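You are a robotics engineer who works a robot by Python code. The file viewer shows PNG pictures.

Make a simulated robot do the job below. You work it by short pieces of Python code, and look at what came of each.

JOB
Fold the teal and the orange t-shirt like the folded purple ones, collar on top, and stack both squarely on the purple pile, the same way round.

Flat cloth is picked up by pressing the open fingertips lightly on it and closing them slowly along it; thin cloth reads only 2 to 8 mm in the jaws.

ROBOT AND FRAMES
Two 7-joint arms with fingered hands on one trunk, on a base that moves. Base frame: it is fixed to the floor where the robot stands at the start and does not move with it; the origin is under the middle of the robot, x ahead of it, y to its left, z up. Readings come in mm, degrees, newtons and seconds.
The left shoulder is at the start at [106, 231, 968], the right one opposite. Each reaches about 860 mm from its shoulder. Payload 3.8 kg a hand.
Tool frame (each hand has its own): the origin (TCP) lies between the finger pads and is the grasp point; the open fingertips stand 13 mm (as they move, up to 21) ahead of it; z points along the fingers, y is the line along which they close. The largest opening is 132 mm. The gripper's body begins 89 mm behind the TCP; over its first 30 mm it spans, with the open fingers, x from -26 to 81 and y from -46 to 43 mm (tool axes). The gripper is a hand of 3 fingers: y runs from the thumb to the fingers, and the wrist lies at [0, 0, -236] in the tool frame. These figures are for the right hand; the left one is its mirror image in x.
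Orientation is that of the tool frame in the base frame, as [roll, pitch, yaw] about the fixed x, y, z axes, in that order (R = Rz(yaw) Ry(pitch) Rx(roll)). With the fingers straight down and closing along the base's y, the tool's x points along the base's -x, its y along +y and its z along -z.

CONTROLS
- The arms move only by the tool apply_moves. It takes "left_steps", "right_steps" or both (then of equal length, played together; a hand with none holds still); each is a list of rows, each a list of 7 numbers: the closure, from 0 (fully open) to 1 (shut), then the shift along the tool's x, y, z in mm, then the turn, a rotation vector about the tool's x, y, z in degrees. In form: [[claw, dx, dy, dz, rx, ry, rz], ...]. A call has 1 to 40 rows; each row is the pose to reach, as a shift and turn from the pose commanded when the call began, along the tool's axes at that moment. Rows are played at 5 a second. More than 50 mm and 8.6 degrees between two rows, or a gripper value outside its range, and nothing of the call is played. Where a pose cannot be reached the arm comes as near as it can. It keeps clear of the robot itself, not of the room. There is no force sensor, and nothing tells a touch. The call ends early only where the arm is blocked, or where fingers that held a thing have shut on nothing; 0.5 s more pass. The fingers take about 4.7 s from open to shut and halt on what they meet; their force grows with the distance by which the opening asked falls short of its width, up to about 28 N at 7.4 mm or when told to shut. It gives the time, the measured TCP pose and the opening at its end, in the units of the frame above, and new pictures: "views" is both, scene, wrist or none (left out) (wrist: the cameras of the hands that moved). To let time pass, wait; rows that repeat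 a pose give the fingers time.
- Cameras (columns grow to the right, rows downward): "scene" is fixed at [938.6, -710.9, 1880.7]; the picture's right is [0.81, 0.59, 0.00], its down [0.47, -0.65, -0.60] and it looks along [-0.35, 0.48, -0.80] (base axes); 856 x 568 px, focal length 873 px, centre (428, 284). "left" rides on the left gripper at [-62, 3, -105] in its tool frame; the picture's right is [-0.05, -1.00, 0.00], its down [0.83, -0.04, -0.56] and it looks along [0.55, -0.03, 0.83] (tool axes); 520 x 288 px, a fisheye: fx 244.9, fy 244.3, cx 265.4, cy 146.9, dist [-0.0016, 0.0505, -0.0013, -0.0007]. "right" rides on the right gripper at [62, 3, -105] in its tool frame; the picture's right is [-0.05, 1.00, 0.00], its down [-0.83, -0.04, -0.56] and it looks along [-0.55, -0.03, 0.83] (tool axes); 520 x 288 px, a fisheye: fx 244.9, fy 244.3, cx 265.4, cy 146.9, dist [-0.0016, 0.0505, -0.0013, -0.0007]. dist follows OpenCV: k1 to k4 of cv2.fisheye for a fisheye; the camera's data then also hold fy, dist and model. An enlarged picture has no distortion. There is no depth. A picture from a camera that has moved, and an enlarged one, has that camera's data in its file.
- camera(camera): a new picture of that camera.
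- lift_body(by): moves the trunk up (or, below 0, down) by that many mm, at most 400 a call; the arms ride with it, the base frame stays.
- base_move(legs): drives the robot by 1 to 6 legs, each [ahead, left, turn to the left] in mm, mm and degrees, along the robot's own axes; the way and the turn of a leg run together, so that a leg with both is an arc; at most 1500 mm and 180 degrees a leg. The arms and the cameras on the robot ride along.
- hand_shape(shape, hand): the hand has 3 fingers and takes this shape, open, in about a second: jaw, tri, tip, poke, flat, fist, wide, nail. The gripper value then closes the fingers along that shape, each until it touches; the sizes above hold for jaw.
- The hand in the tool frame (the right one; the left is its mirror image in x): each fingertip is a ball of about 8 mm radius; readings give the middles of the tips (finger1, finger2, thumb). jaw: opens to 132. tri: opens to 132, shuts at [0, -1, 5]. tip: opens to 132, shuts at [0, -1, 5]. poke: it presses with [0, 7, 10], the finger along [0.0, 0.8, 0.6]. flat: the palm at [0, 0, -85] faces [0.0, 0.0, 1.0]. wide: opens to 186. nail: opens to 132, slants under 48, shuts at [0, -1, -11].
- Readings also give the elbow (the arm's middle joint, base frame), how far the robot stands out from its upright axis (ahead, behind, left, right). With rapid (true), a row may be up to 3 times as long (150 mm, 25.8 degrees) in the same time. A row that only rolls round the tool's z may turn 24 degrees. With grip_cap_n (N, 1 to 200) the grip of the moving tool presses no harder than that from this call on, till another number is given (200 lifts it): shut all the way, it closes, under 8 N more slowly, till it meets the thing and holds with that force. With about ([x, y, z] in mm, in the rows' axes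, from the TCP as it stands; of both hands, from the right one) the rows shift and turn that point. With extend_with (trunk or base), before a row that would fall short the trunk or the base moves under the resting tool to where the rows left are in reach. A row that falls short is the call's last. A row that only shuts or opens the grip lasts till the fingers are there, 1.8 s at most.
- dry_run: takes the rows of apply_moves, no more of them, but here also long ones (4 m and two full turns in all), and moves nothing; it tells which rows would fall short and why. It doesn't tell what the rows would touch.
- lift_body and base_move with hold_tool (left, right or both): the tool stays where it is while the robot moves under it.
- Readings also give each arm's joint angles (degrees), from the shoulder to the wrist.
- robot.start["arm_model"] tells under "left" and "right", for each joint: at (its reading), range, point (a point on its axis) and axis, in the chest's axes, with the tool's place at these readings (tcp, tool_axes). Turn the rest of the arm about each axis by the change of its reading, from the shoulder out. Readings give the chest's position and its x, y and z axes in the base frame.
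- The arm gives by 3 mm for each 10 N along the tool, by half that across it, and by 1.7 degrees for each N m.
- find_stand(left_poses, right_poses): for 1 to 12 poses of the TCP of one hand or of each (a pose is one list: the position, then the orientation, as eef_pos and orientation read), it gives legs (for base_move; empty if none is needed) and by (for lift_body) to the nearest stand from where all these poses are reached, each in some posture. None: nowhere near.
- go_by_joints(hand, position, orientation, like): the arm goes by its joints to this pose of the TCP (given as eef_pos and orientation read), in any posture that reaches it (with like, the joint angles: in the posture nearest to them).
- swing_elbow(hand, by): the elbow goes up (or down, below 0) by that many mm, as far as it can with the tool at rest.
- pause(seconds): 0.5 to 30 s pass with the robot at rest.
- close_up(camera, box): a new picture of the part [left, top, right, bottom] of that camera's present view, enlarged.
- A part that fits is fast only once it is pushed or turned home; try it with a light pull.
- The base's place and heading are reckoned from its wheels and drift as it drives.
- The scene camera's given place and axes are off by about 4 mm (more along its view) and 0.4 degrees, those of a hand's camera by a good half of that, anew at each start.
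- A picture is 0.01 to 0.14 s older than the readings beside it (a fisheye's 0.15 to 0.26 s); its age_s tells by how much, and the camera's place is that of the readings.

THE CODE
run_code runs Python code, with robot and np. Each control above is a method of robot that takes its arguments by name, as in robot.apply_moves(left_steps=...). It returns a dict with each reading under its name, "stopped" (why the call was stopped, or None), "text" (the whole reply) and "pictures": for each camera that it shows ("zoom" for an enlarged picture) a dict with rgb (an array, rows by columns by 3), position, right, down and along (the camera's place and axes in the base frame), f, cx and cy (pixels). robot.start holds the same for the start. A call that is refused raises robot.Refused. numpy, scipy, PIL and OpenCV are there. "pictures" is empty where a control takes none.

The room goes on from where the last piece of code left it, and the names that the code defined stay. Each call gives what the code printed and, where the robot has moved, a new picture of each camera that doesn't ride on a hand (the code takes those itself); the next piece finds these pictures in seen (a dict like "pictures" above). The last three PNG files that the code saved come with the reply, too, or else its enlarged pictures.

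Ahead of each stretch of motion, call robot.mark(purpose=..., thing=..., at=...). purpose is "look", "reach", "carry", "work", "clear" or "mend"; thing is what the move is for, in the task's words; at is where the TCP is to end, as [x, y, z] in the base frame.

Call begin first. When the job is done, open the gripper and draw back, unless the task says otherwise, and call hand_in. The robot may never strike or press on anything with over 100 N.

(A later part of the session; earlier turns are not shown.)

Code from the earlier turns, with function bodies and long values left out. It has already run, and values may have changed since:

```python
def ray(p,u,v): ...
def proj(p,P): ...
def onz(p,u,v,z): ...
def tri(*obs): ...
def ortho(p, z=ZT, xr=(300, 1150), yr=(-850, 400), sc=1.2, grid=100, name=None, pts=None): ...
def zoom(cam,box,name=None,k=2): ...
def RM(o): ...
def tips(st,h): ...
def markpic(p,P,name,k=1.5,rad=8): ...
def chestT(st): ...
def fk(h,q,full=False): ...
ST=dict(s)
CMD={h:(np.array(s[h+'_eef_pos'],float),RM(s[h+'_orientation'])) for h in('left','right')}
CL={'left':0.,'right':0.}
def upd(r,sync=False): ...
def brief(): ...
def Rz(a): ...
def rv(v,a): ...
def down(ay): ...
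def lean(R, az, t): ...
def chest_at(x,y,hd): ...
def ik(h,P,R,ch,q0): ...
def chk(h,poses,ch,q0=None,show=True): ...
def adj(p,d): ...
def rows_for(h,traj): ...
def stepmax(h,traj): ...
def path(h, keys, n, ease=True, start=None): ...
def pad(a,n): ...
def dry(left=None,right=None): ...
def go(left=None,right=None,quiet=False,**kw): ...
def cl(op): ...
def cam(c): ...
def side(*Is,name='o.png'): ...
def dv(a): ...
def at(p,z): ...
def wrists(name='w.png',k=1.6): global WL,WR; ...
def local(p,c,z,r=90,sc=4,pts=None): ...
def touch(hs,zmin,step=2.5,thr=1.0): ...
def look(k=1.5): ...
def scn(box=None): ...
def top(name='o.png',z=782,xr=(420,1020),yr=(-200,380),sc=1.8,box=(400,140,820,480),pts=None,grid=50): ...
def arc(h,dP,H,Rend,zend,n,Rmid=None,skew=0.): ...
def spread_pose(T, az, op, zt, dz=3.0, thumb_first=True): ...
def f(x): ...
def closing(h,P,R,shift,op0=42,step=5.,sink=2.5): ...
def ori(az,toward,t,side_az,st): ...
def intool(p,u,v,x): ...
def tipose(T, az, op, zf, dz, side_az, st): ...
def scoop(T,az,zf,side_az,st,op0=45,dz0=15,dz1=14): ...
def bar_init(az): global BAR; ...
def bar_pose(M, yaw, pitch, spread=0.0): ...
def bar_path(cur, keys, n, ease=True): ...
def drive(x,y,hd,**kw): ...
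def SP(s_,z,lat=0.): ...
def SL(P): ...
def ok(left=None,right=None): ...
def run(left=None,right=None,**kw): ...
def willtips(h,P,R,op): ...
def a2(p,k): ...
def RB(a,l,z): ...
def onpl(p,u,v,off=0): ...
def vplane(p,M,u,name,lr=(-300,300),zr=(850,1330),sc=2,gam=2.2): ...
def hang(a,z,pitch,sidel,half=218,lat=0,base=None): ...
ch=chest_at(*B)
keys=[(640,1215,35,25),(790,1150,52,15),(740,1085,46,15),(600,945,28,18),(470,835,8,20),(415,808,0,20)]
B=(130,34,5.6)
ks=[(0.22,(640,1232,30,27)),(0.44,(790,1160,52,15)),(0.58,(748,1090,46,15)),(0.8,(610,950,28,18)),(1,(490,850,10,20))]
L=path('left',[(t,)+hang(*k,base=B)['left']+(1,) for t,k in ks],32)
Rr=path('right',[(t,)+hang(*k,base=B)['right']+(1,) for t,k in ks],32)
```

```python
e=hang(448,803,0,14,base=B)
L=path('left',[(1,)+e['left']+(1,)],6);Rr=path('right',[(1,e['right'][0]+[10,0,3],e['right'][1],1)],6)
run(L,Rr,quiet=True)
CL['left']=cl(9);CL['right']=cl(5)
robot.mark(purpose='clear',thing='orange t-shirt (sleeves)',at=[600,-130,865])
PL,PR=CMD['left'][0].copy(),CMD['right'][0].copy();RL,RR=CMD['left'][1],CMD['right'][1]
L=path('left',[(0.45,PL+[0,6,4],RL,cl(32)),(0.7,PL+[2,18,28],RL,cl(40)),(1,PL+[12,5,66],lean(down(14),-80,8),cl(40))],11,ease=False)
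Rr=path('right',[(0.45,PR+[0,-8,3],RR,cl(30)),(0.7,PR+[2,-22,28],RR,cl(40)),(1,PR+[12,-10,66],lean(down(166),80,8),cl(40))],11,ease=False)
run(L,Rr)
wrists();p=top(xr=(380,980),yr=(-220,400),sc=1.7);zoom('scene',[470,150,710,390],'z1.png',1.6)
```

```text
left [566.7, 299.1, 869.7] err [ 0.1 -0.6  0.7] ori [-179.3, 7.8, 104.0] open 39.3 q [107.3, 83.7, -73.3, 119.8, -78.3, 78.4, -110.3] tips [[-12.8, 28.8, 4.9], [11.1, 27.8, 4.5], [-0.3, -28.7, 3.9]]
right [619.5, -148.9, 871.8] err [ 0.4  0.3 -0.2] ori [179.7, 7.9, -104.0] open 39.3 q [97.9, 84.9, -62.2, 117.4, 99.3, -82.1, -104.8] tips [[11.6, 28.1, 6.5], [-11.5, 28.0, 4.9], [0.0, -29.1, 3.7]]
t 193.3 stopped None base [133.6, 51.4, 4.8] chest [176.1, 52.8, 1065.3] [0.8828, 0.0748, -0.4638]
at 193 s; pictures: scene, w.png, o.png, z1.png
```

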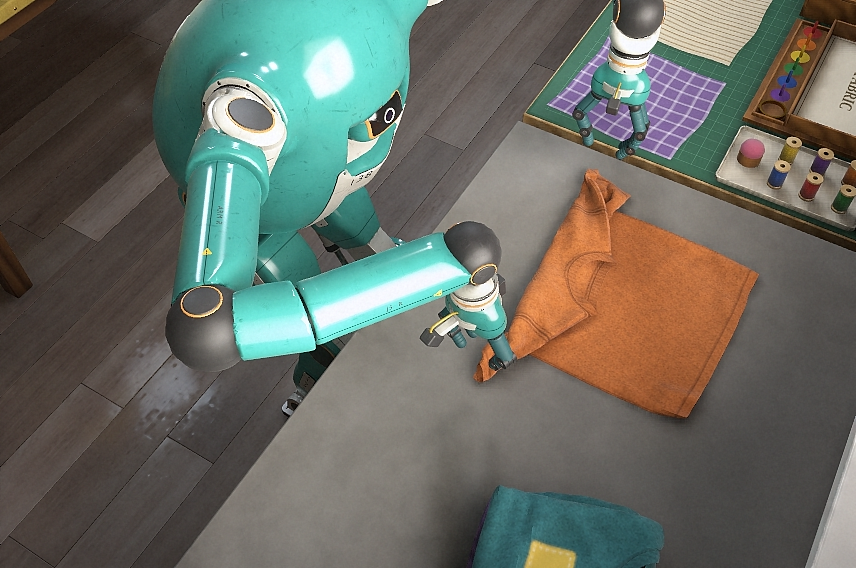

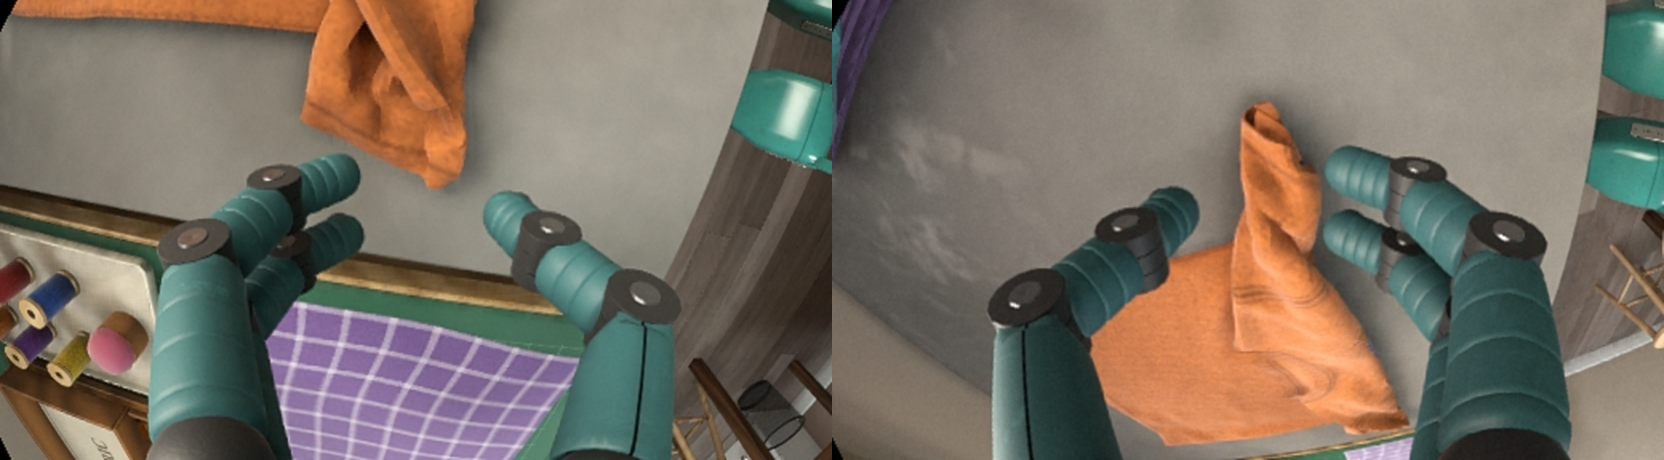

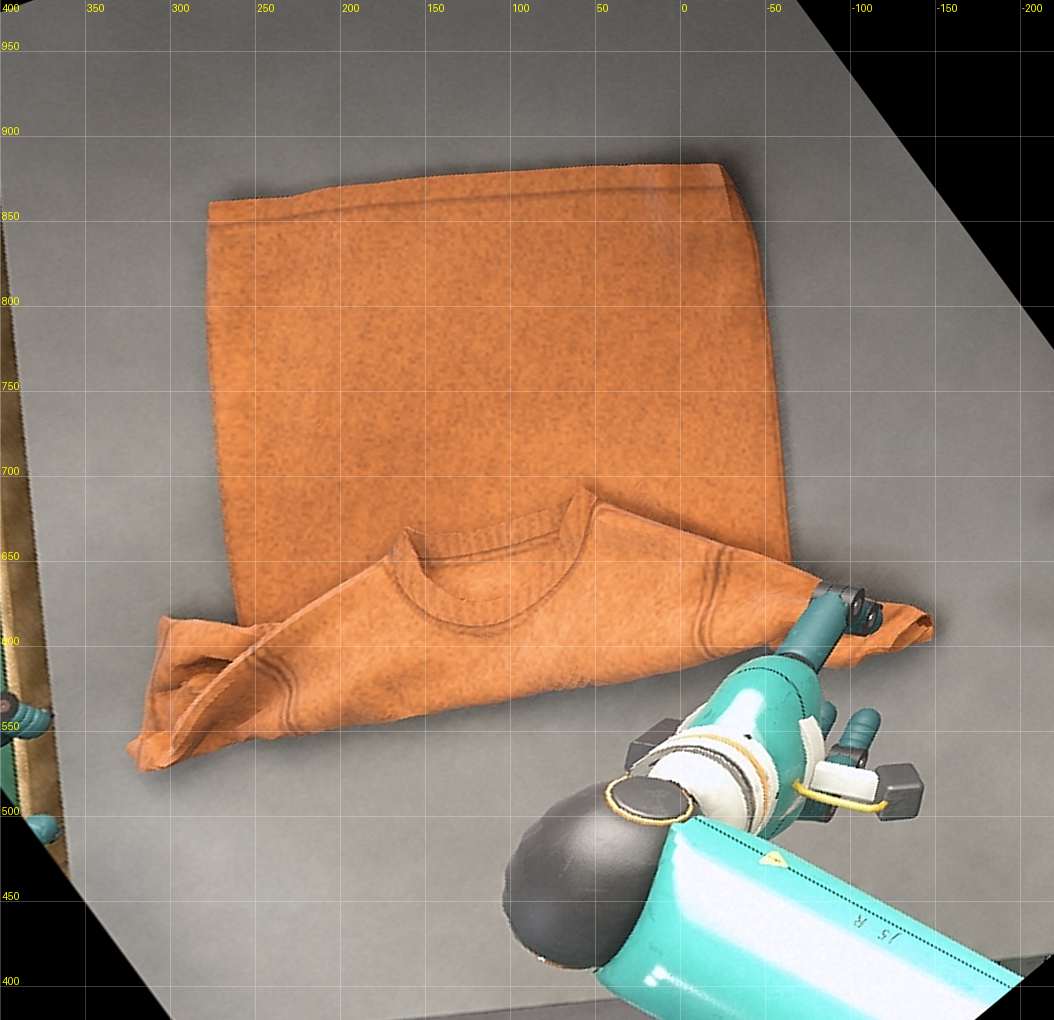

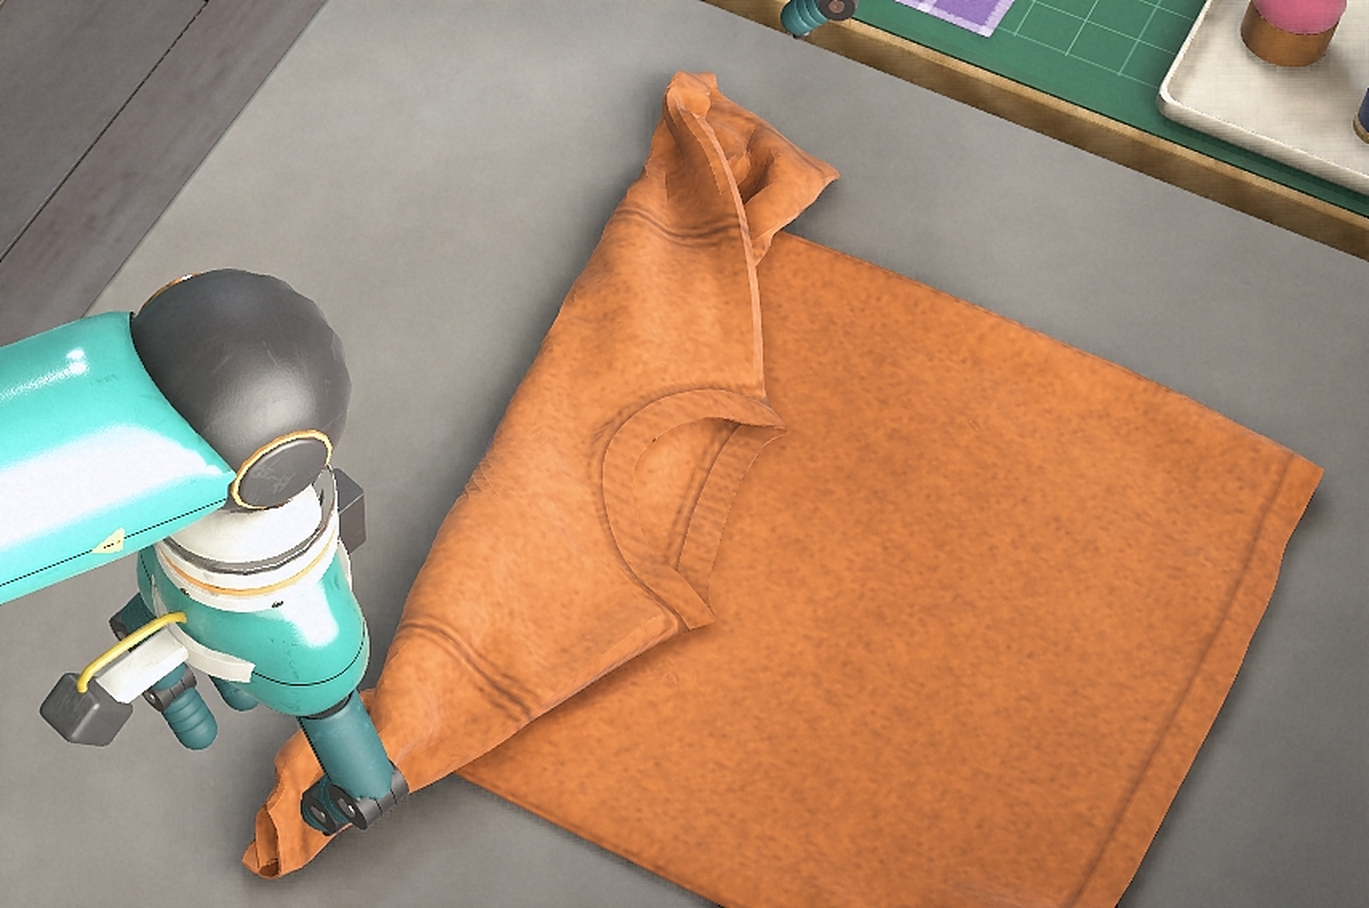

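```python
aLz,aRz=28,161
gL=np.array([626,212,0.])-dv(aLz)*17;gR=np.array([667,-18,0.])+dv(aRz)*17
RL=lean(down(aLz),aLz+180,2);RR=lean(down(aRz),aRz,2)
robot.mark(purpose='reach',thing='orange t-shirt (shoulders, to turn the flap back)',at=[float(v) for v in at(gR,803)])
L=path('left',[(0.7,at(gL+[-3,8,0],852),RL,cl(40)),(1,at(gL,832),RL,cl(40))],8)
Rr=path('right',[(0.7,at(gR+[-2,-10,0],855),RR,cl(40)),(1,at(gR,835),RR,cl(40))],8)
run(L,Rr)
wrists();side(local(WL,gL,792,pts=tips(ST,'left')),local(WR,gR,796,pts=tips(ST,'right')));zoom('scene',[470,150,710,390],'z1.png',1.6)
```

```text
left [611.1, 203.4, 832.3] err [ 0.1 -0.6  0.3] ori [-177.9, -0.1, 117.8] open 39.3 q [112.3, 58.7, -79.2, 105.2, -84.1, 83.9, -86.0] tips [[-12.8, 28.8, 4.9], [11.1, 27.8, 4.5], [-0.3, -28.7, 3.9]]
right [651.2, -12.8, 834.3] err [ 0.3 -0.3 -0.7] ori [178.1, 0.0, -108.9] open 39.3 q [106.9, 54.6, -70.6, 99.4, 92.0, -90.1, -87.6] tips [[11.6, 28.1, 6.5], [-11.5, 28.0, 4.9], [0.0, -29.1, 3.7]]
t 195.4 stopped None base [133.6, 51.4, 4.8] chest [176.1, 52.8, 1064.8] [0.8824, 0.0747, -0.4644]
at 195 s; pictures: scene, w.png, o.png, z1.png
```

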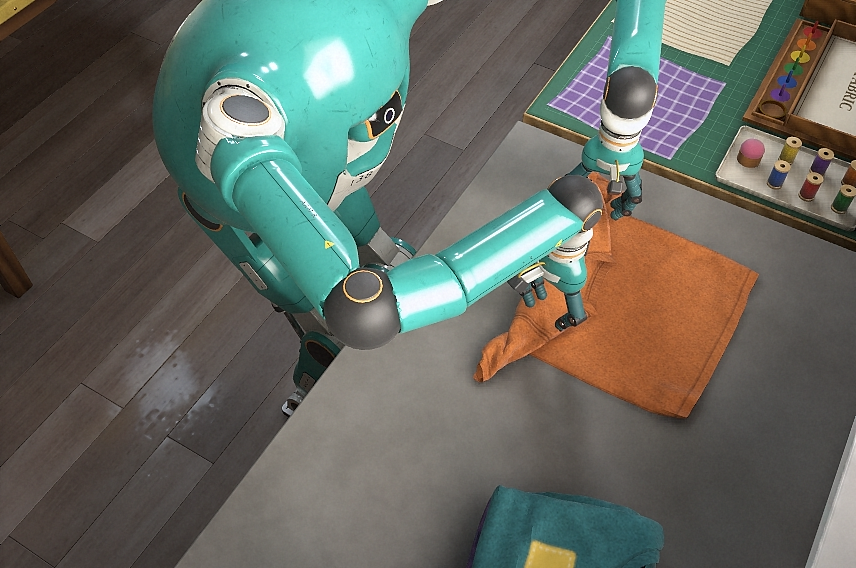

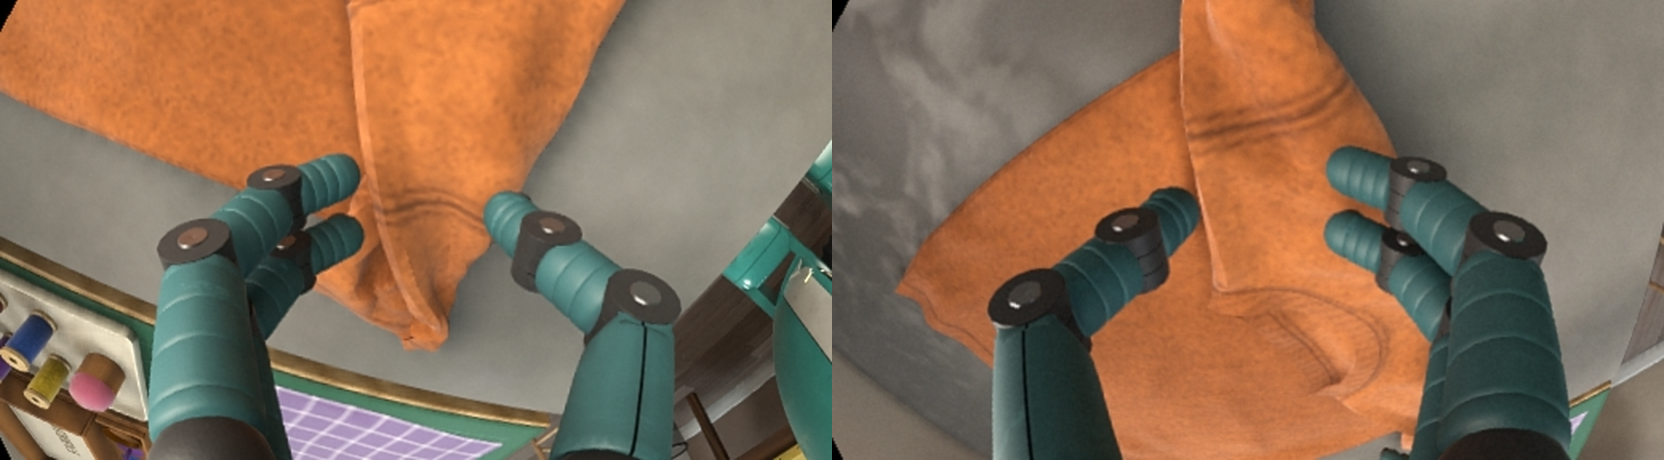

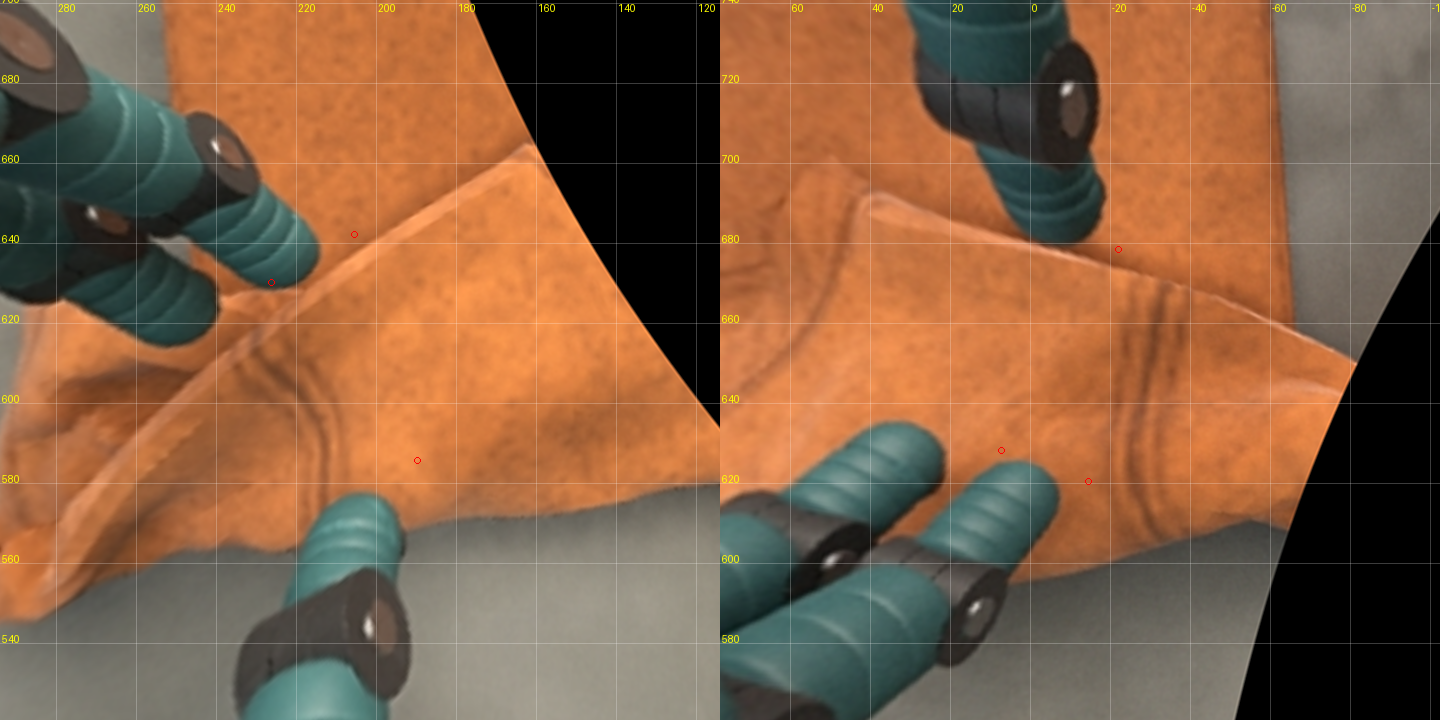

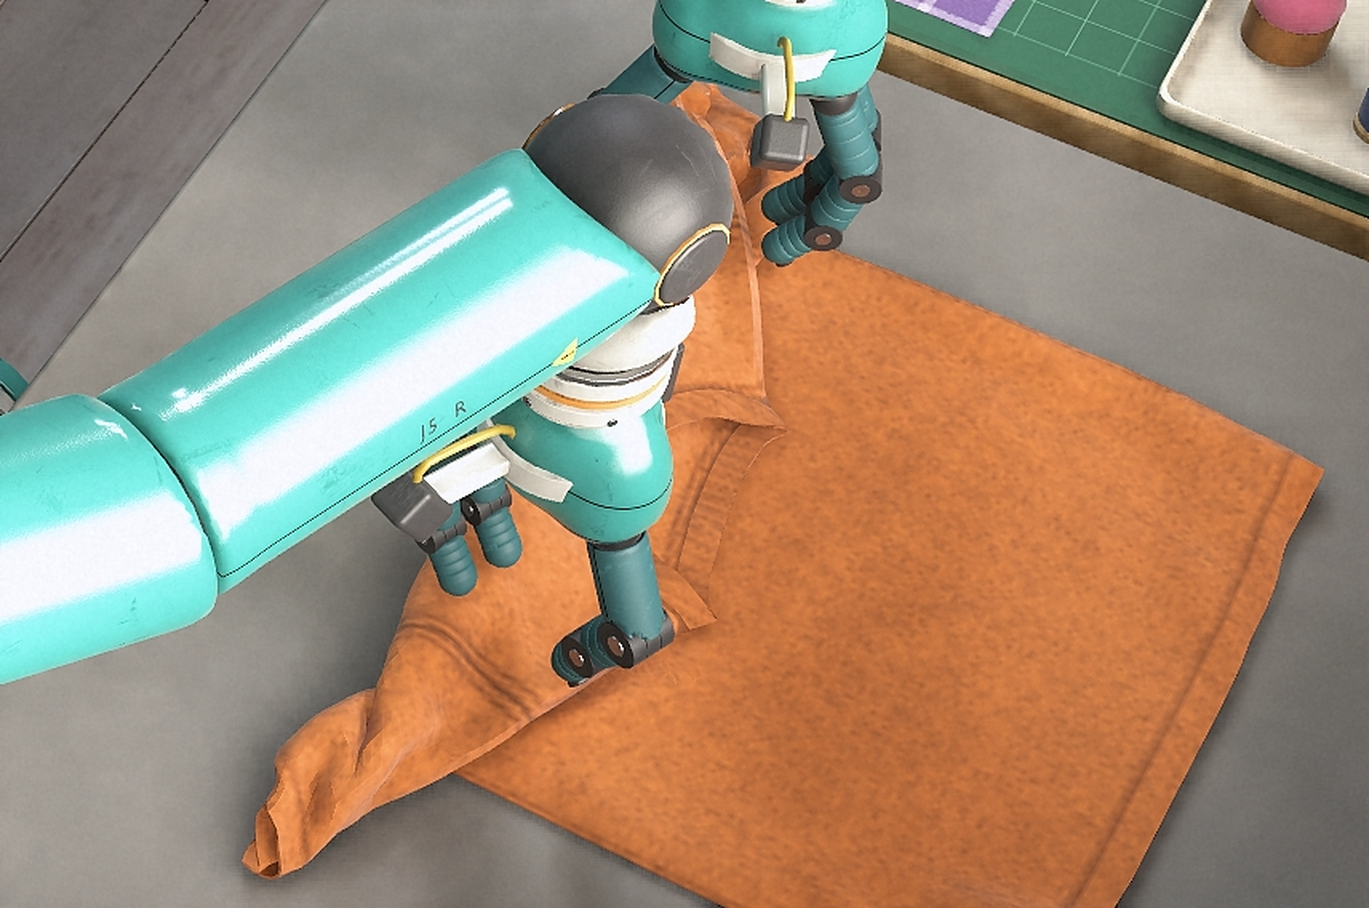

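```python
upd(robot.camera(camera='scene'));brief()
gL=gL+dv(28)*8+dv(-60)*14;gR=gR+dv(-19)*8+dv(71)*6
RL=lean(down(aLz),aLz+180,2.5);RR=lean(down(aRz),aRz,3.5)
print(willtips('left',at(gL,801.5),RL,40).round(1),willtips('right',at(gR,804),RR,40).round(1))
L=path('left',[(0.5,at(gL,820),RL,cl(40)),(1,at(gL,801.5),RL,cl(40))],5)
Rr=path('right',[(0.5,at(gR,823),RR,cl(40)),(1,at(gR,804),RR,cl(40))],5)
run(L,Rr)
print(tips(ST,'left').round(1),tips(ST,'right').round(1))
look()
```

```text
left [611.1, 203.4, 832.3] err [ 0.1 -0.6  0.3] ori [-177.9, -0.1, 117.8] open 39.3 q [112.3, 58.7, -79.2, 105.2, -84.1, 83.9, -86.0] tips [[-12.8, 28.8, 4.9], [11.1, 27.8, 4.5], [-0.3, -28.7, 3.9]]
right [651.2, -12.8, 834.3] err [ 0.3 -0.3 -0.7] ori [178.1, 0.0, -108.9] open 39.3 q [106.9, 54.6, -70.6, 99.4, 92.0, -90.1, -87.6] tips [[11.6, 28.1, 6.5], [-11.5, 28.0, 4.9], [0.0, -29.1, 3.7]]
t 195.4 stopped None base [133.6, 51.4, 4.8] chest [176.1, 52.8, 1064.8] [0.8824, 0.0747, -0.4644]
[[644.3 219.5 795.3]
 [655.5 198.3 795.3]
 [599.8 182.2 798.7]] [[629.4 -11.4 800.7]
 [637.3  11.3 800.7]
 [687.  -18.5 798.3]]
left [625.0, 194.6, 802.3] err [-0.1 -1.1  0.8] ori [-177.4, -0.1, 117.8] open 39.3 q [109.8, 55.2, -80.4, 100.6, -86.4, 81.9, -87.7] tips [[-12.8, 28.8, 4.9], [11.1, 27.8, 4.5], [-0.3, -28.7, 3.9]]
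right [660.5, -9.2, 804.8] err [0.1 0.2 0.8] ori [176.5, 0.1, -108.9] open 39.3 q [104.3, 52.4, -71.4, 95.1, 90.6, -88.1, -90.5] tips [[12.0, 26.7, 4.9], [-11.5, 28.0, 4.9], [0.0, -29.1, 3.7]]
t 196.8 stopped None base [133.6, 51.4, 4.8] chest [176.0, 52.8, 1064.8] [0.8825, 0.0747, -0.4643]
[[656.2 196.6 796.1]
 [644.2 217.3 796.6]
 [599.6 180.9 799.7]] [[631.1 -11.8 801.5]
 [637.5  10.8 801.6]
 [687.8 -18.5 799.3]]
at 197 s; pictures: scene, w.png
```

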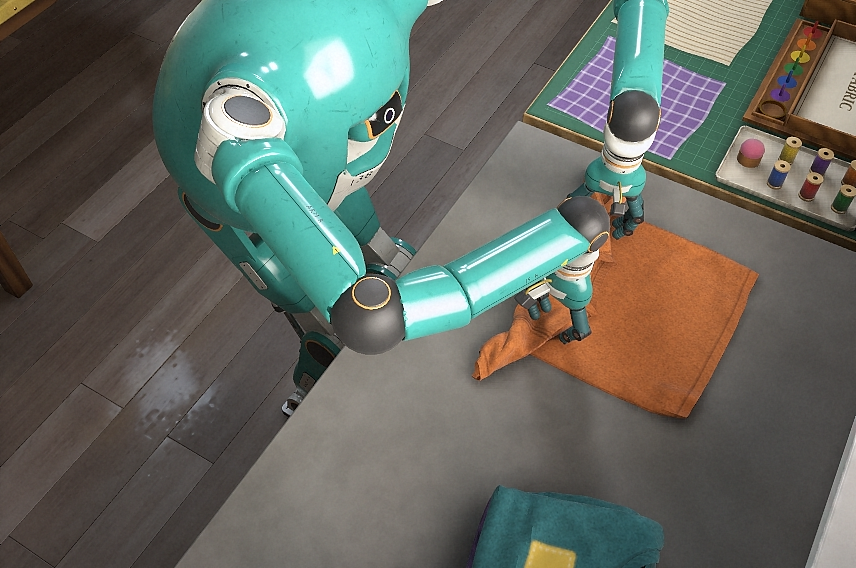

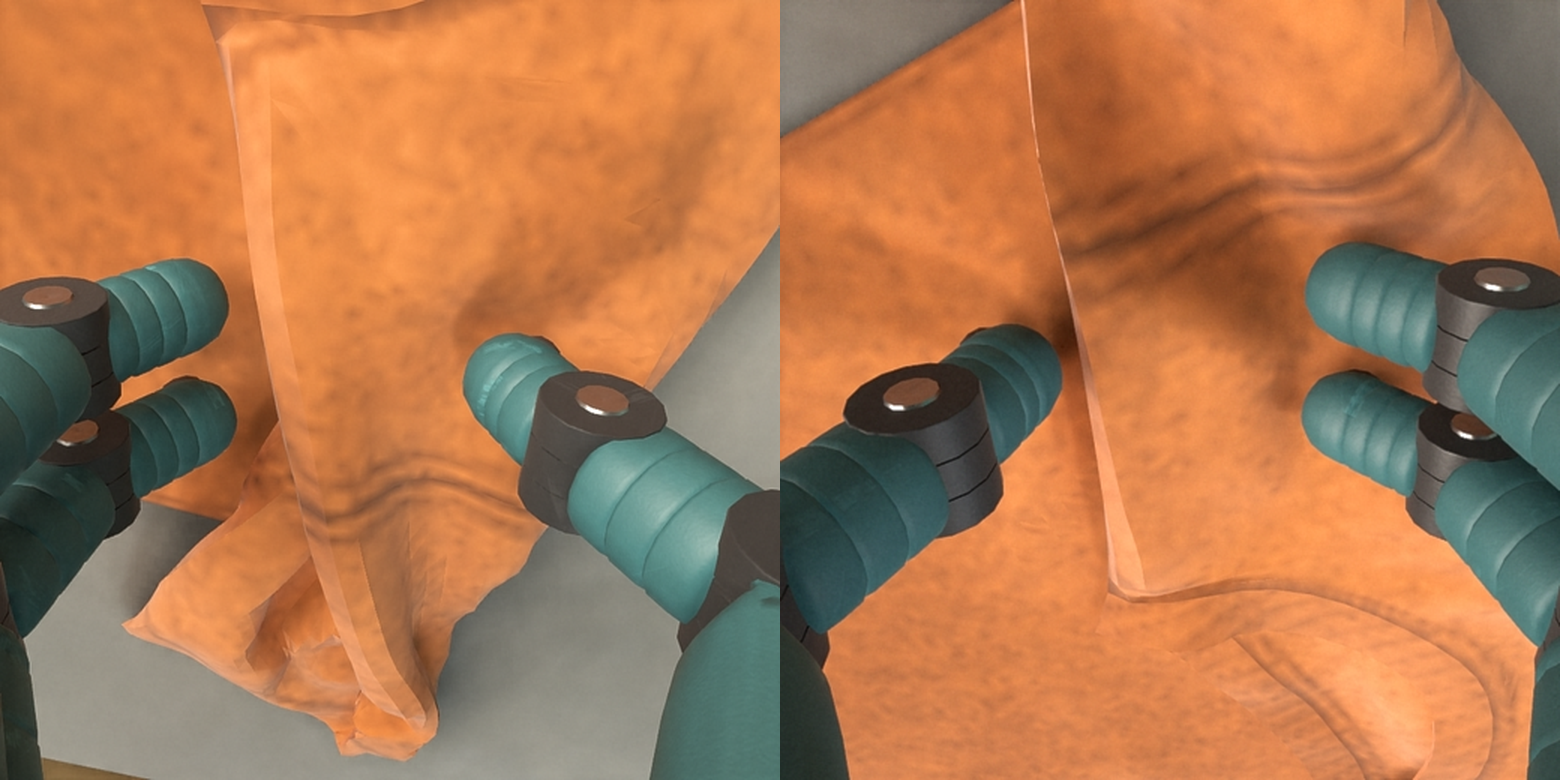

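```python
run(closing('left',at(gL,801.2),RL,dv(aLz+180)*17,40,sink=1),closing('right',at(gR,803.5),RR,dv(aRz)*17,40,sink=1))
look()
```

```text
left [610.1, 187.0, 800.2] err [ 0.1 -0.7  0. ] ori [-177.4, -0.1, 117.8] open 10.8 q [109.7, 55.2, -80.3, 103.8, -87.0, 81.7, -84.4] tips [[-12.4, 8.4, 2.9], [12.5, 7.6, 3.1], [0.2, -4.8, -0.3]]
right [644.6, -3.7, 802.4] err [ 0.2  0.2 -0.1] ori [176.6, 0.1, -109.0] open 8.8 q [104.8, 52.7, -72.5, 98.7, 90.7, -87.1, -87.2] tips [[12.9, 7.3, 2.6], [-11.9, 7.0, 2.8], [-0.3, -3.7, -1.2]]
t 198.8 stopped None base [133.6, 51.4, 4.8] chest [176.3, 52.8, 1064.3] [0.882, 0.0747, -0.4653]
at 199 s; pictures: scene, w.png
```

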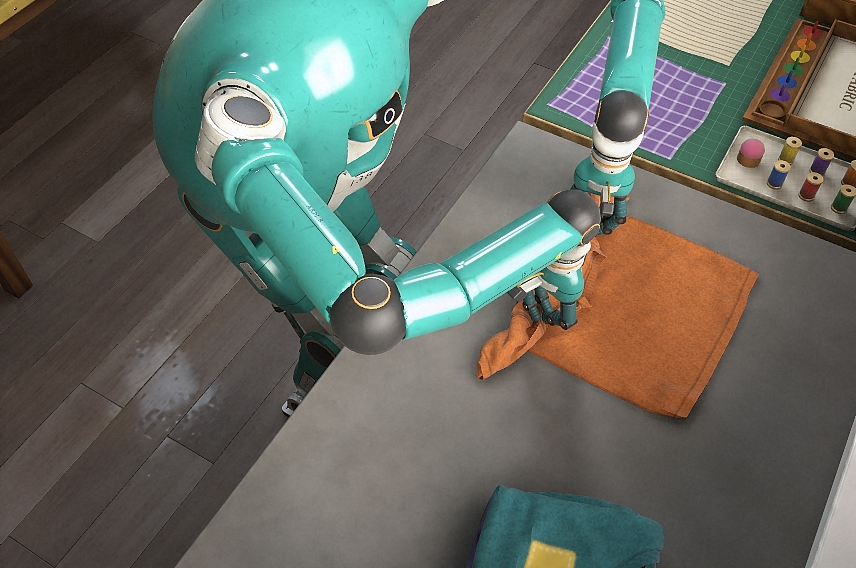

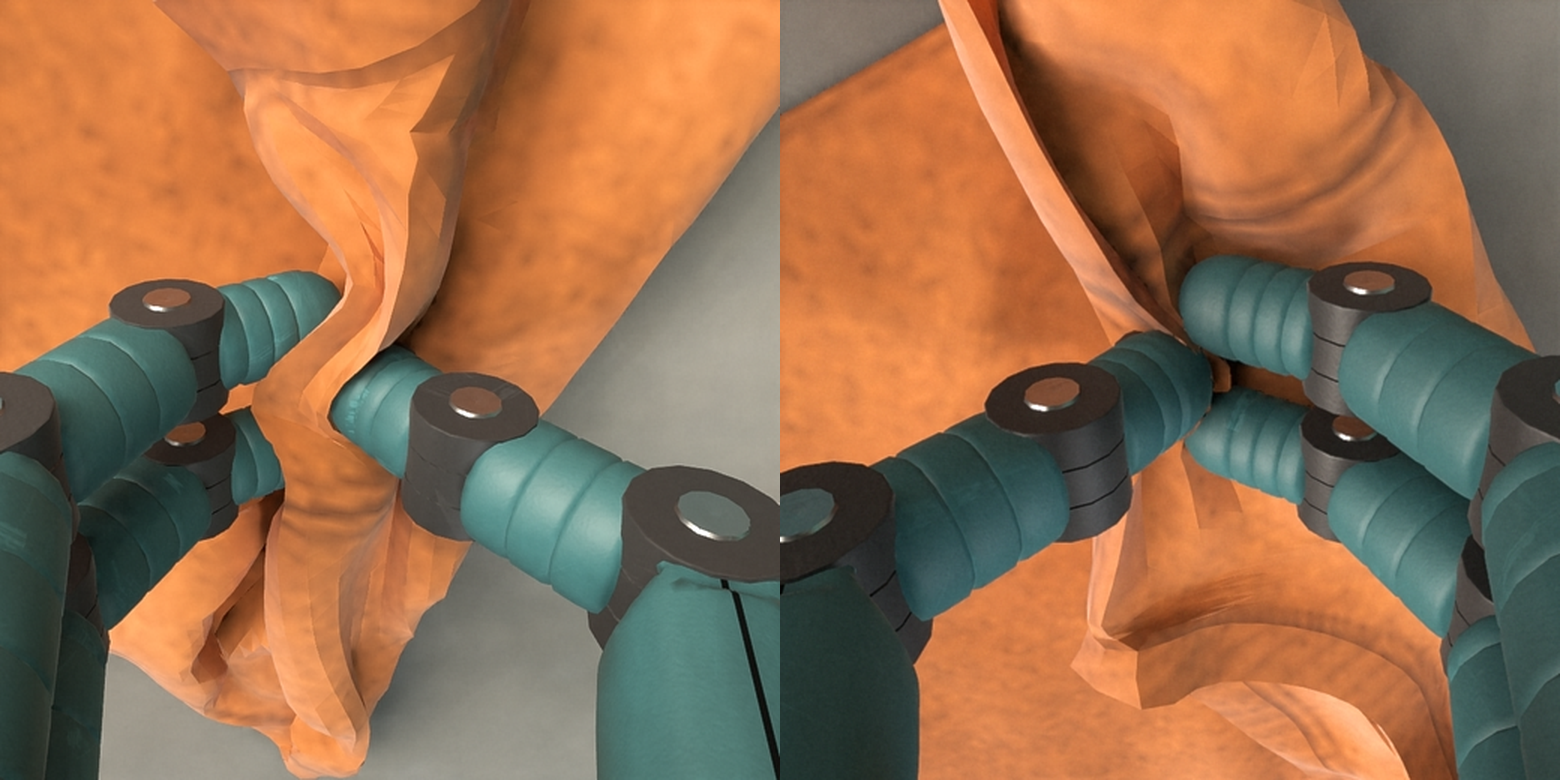

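```python
AXo=5.2;lat=dv(AXo+90)
def two(M,half,azl,azr,pitch):
    M=np.array(M,float)
    return (M+lat*half,lean(down(azl),AXo,pitch)),(M-lat*half,lean(down(azr),AXo,pitch))
ks=[(0.22,two((622,94,852),97,22,167,8)),(0.5,two((578,93,895),99,6,183,24)),(0.78,two((512,89,858),100,-6,195,22)),(1,two((474,86,822),100,-10,199,15))]
L=path('left',[(t,)+k[0]+(1,) for t,k in ks],17);Rr=path('right',[(t,)+k[1]+(1,) for t,k in ks],17)
ch=chestT(ST)
chk('left',[k[0] for t,k in ks],ch);chk('right',[k[1] for t,k in ks],ch)
robot.mark(purpose='work',thing='orange t-shirt (turn the shoulder flap back flat)',at=[float(v) for v in Rr[-1][0]])
run(L,Rr)
wrists();p=top(xr=(360,960),yr=(-220,400),sc=1.7);zoom('scene',[400,130,700,400],'z1.png',1.6)
```

```text
left [613. 191. 852.] e 0.0 [117.  60. -81. 113. -91.  82. -83.] elb [ 472.  464. 1118.]
left [569. 192. 895.] e 0.0 [ 123.   64.  -82.  135. -103.   85.  -79.] elb [ 454.  478. 1153.]
left [503. 189. 858.] e 5.6 [  89.   50.  -50.  144. -112.  115.  -89.] elb [468. 457. 984.]
left [465. 186. 822.] e 12.2 [  84.   47.  -51.  144. -111.  115.  -91.] elb [460. 452. 951.]
right [631.  -3. 852.] e 0.0 [112.  58. -75. 112.  86. -86. -82.] elb [ 541. -299. 1098.]
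right [587.  -6. 895.] e 0.0 [116.  61. -73. 134.  75. -91. -79.] elb [ 533. -310. 1122.]
right [521. -11. 858.] e 0.1 [ 101.   53.  -63.  144.   70. -104.  -81.] elb [ 544. -294. 1042.]
right [483. -14. 822.] e 4.7 [  86.   45.  -53.  144.   68. -115.  -88.] elb [ 529. -279.  953.]
left hand would fall short: row 13, 14, 15, 16, 17 (row 13: joint 4, 6 at its end (1 is at the shoulder); short by 17.0 mm and 2.0 degrees; the last pose is in reach with the trunk moved by 50.0 mm; with extend_with the robot looks for a place from which the rows are in reach)
right hand would fall short: row 14, 15, 16, 17 (row 14: joint 4, 6 at its end (1 is at the shoulder); short by 8.0 mm and 1.0 degrees; the last pose is in reach with the trunk moved by 50.0 mm; with extend_with the robot looks for a place from which the rows are in reach)
left fingertips at the last pose, as now bent (base frame): [[471.0, 172.0, 820.0], [475.0, 196.0, 822.0], [460.0, 186.0, 822.0]]
right fingertips at the last pose, as now bent (base frame): [[480.0, -28.0, 818.0], [474.0, -5.0, 816.0], [486.0, -13.0, 824.0]]
Traceback (most recent call last):
  File "code95", line 10, in <module>
    run(L,Rr)
    ~~~^^^^^^
  File "code64", line 12, in run
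    if not ok(left,right): raise RuntimeError('not played')
                           ^^^^^^^^^^^^^^^^^^^^^^^^^^^^^^^^
RuntimeError: not played
at 199 s; pictures: scene
```

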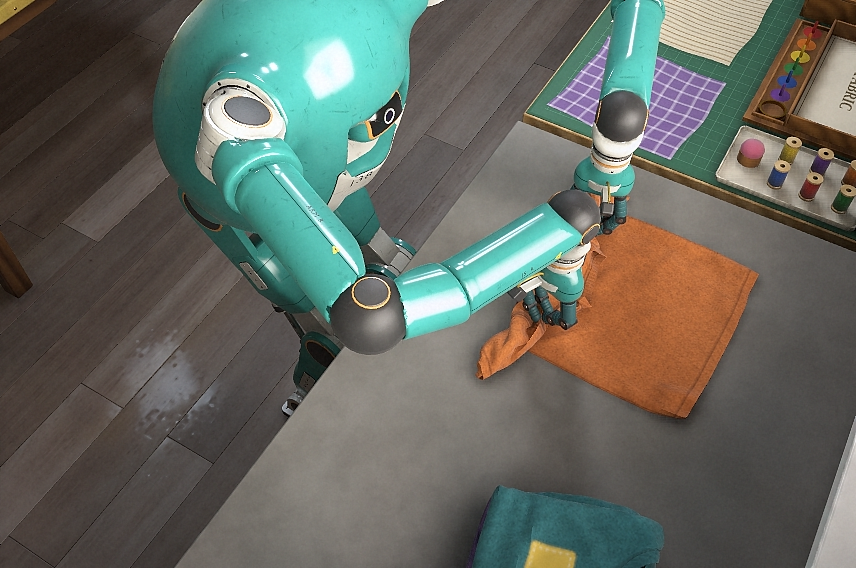

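```python
ks=[(0.45,two((622,94,852),97,22,167,8)),(1,two((588,93,884),99,4,185,24))]
L=path('left',[(t,)+k[0]+(1,) for t,k in ks],9);Rr=path('right',[(t,)+k[1]+(1,) for t,k in ks],9)
run(L,Rr,quiet=True)
zoom('scene',[400,130,700,400],'z0.png',1.3)
x0,y0,h0=ST['robot x, y, heading']
drive(x0-80*np.cos(np.radians(h0)),y0-80*np.sin(np.radians(h0)),h0)
wrists();zoom('scene',[400,130,700,400],'z1.png',1.6)
```

```text
left [498.6, 183.8, 884.2] err [-0.7  0.3  0.2] ori [155.9, -0.4, 94.1] open 10.4 q [119.6, 63.4, -80.4, 133.3, -105.9, 85.0, -82.2] tips [[-11.7, 9.4, 2.4], [12.5, 7.6, 3.1], [0.2, -4.8, -0.3]]
right [516.5, -13.2, 883.9] err [-1.8  0.4 -0.1] ori [-156.1, 0.2, -85.0] open 8.1 q [113.4, 60.4, -72.9, 132.0, 72.8, -90.3, -82.5] tips [[12.1, 7.1, 2.9], [-11.9, 7.0, 2.8], [1.0, -4.2, -0.1]]
t 203.0 stopped None base [54.6, 41.0, 5.1] chest [95.6, 45.4, 1065.3] [0.8832, 0.0746, -0.463]
at 204 s; pictures: scene, z0.png, w.png, z1.png
```

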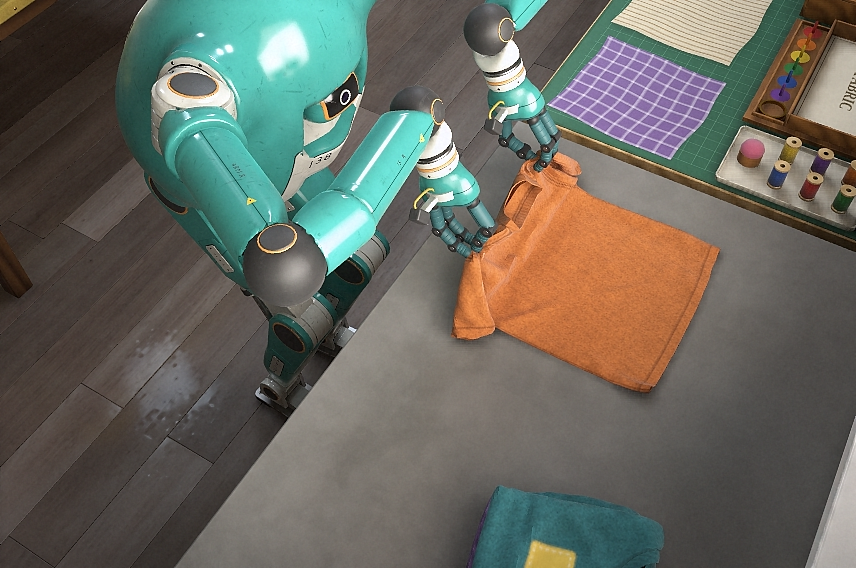

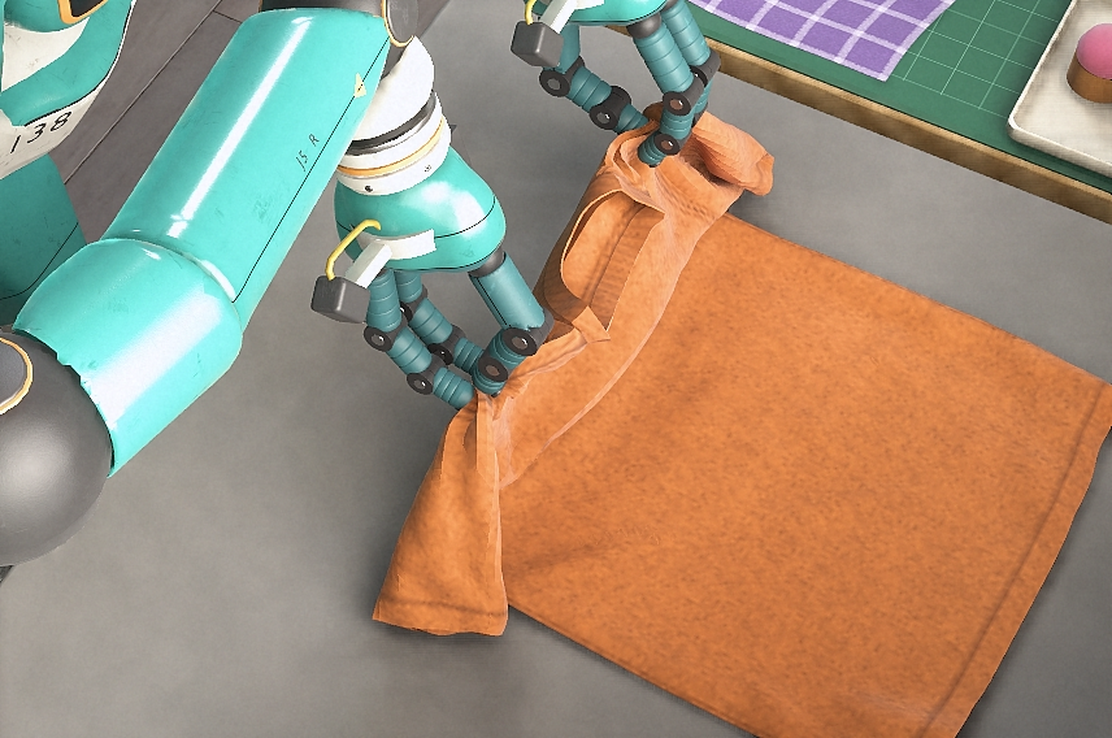

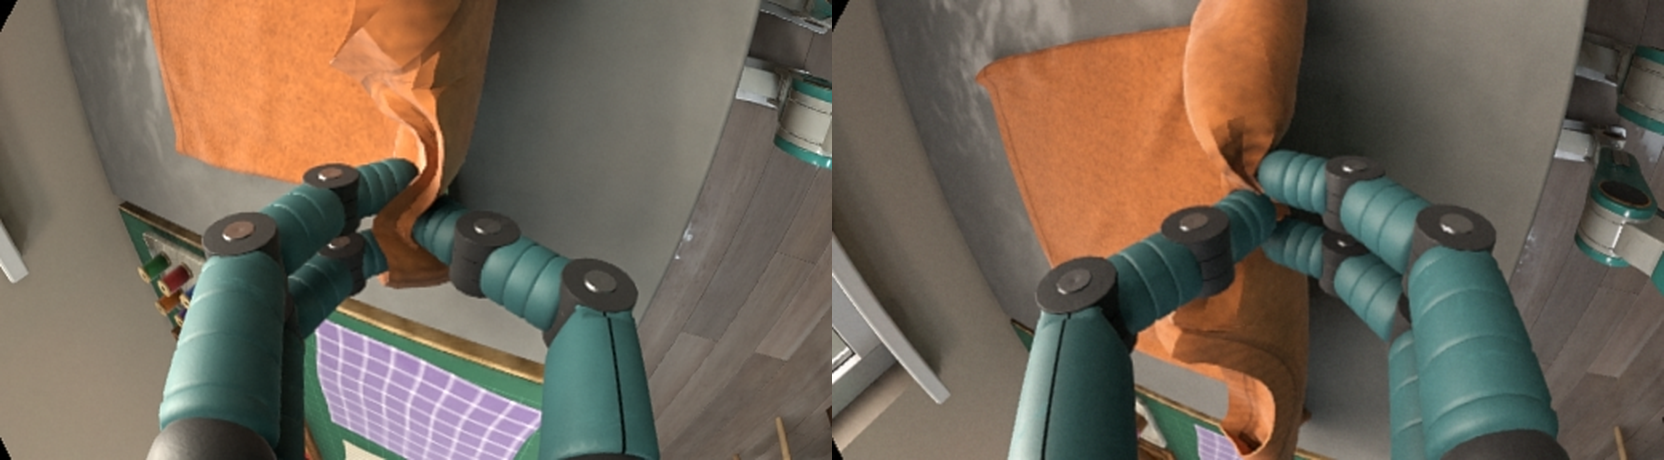

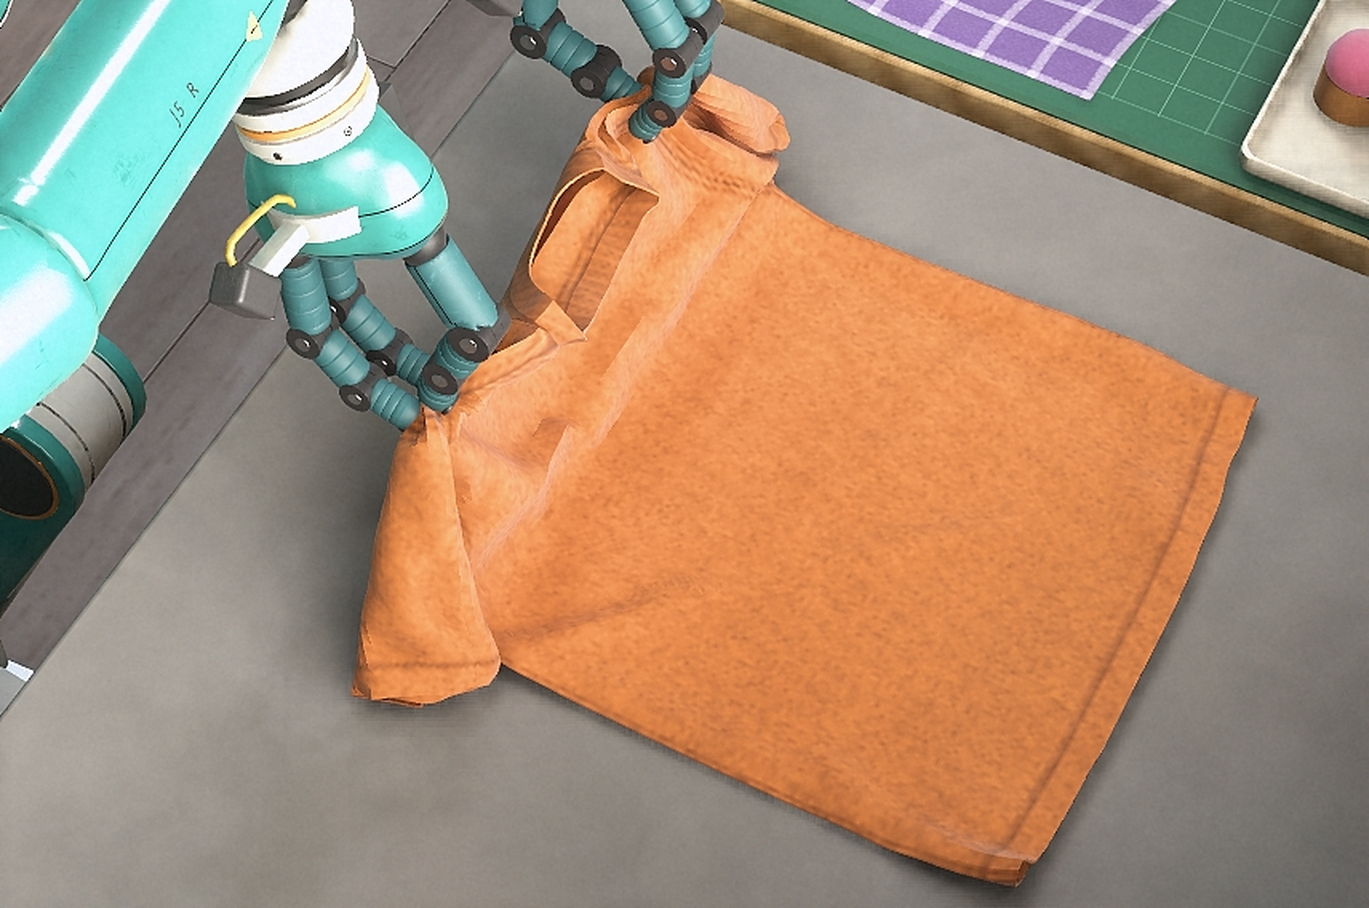

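```python
upd(robot.camera(camera='scene'),True)
ks=[(0.35,two((590,92,990),99,2,187,28)),(0.7,two((715,104,1105),99,-2,191,40)),(1,two((850,117,1150),99,-4,193,56))]
L=path('left',[(t,)+k[0]+(1,) for t,k in ks],17);Rr=path('right',[(t,)+k[1]+(1,) for t,k in ks],17)
ch=chestT(ST)
chk('left',[k[0] for t,k in ks],ch);chk('right',[k[1] for t,k in ks],ch)
robot.mark(purpose='mend',thing='orange t-shirt (hang it by the shoulders to pull out the crease)',at=[float(v) for v in Rr[-1][0]])
run(L,Rr)
wrists();zoom('scene',[560,20,856,400],'z1.png',1.6)
```

```text
left [581. 191. 990.] e 0.0 [ 129.   64.  -77.  115.  -97.   87. -102.] elb [ 369.  462. 1183.]
left [ 706.  203. 1105.] e 0.0 [ 137.   57.  -78.   88. -102.   83. -125.] elb [ 381.  421. 1214.]
left [ 841.  216. 1150.] e 0.0 [ 136.   46.  -82.   59. -113.   64. -139.] elb [ 409.  363. 1204.]
right [599.  -7. 990.] e 0.0 [ 125.   62.  -72.  114.   81.  -90. -101.] elb [ 445. -311. 1167.]
right [ 724.    5. 1105.] e 0.0 [ 134.   55.  -73.   86.   76.  -85. -124.] elb [ 448. -267. 1203.]
right [ 859.   18. 1150.] e 0.0 [ 134.   43.  -76.   57.   64.  -66. -139.] elb [ 463. -202. 1193.]
left [841.6, 216.2, 1149.6] err [ 0.6  0.6 -0.4] ori [124.3, -7.9, 90.2] open 8.3 q [134.1, 45.1, -76.9, 59.3, -116.3, 66.4, -139.6] tips [[-12.3, 9.1, 4.1], [12.0, 8.2, 4.2], [1.0, -3.9, -1.3]]
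right [859.3, 18.8, 1149.9] err [ 0.3  0.4 -0.1] ori [-124.1, -6.5, -80.4] open 8.0 q [131.4, 42.2, -69.8, 57.5, 59.1, -68.8, -140.2] tips [[12.1, 7.1, 2.9], [-11.9, 7.0, 2.8], [1.0, -4.2, -0.1]]
t 207.6 stopped None base [54.3, 40.9, 5.1] chest [95.9, 45.5, 1065.6] [0.8831, 0.0746, -0.4633]
at 209 s; pictures: scene, w.png, z1.png
```

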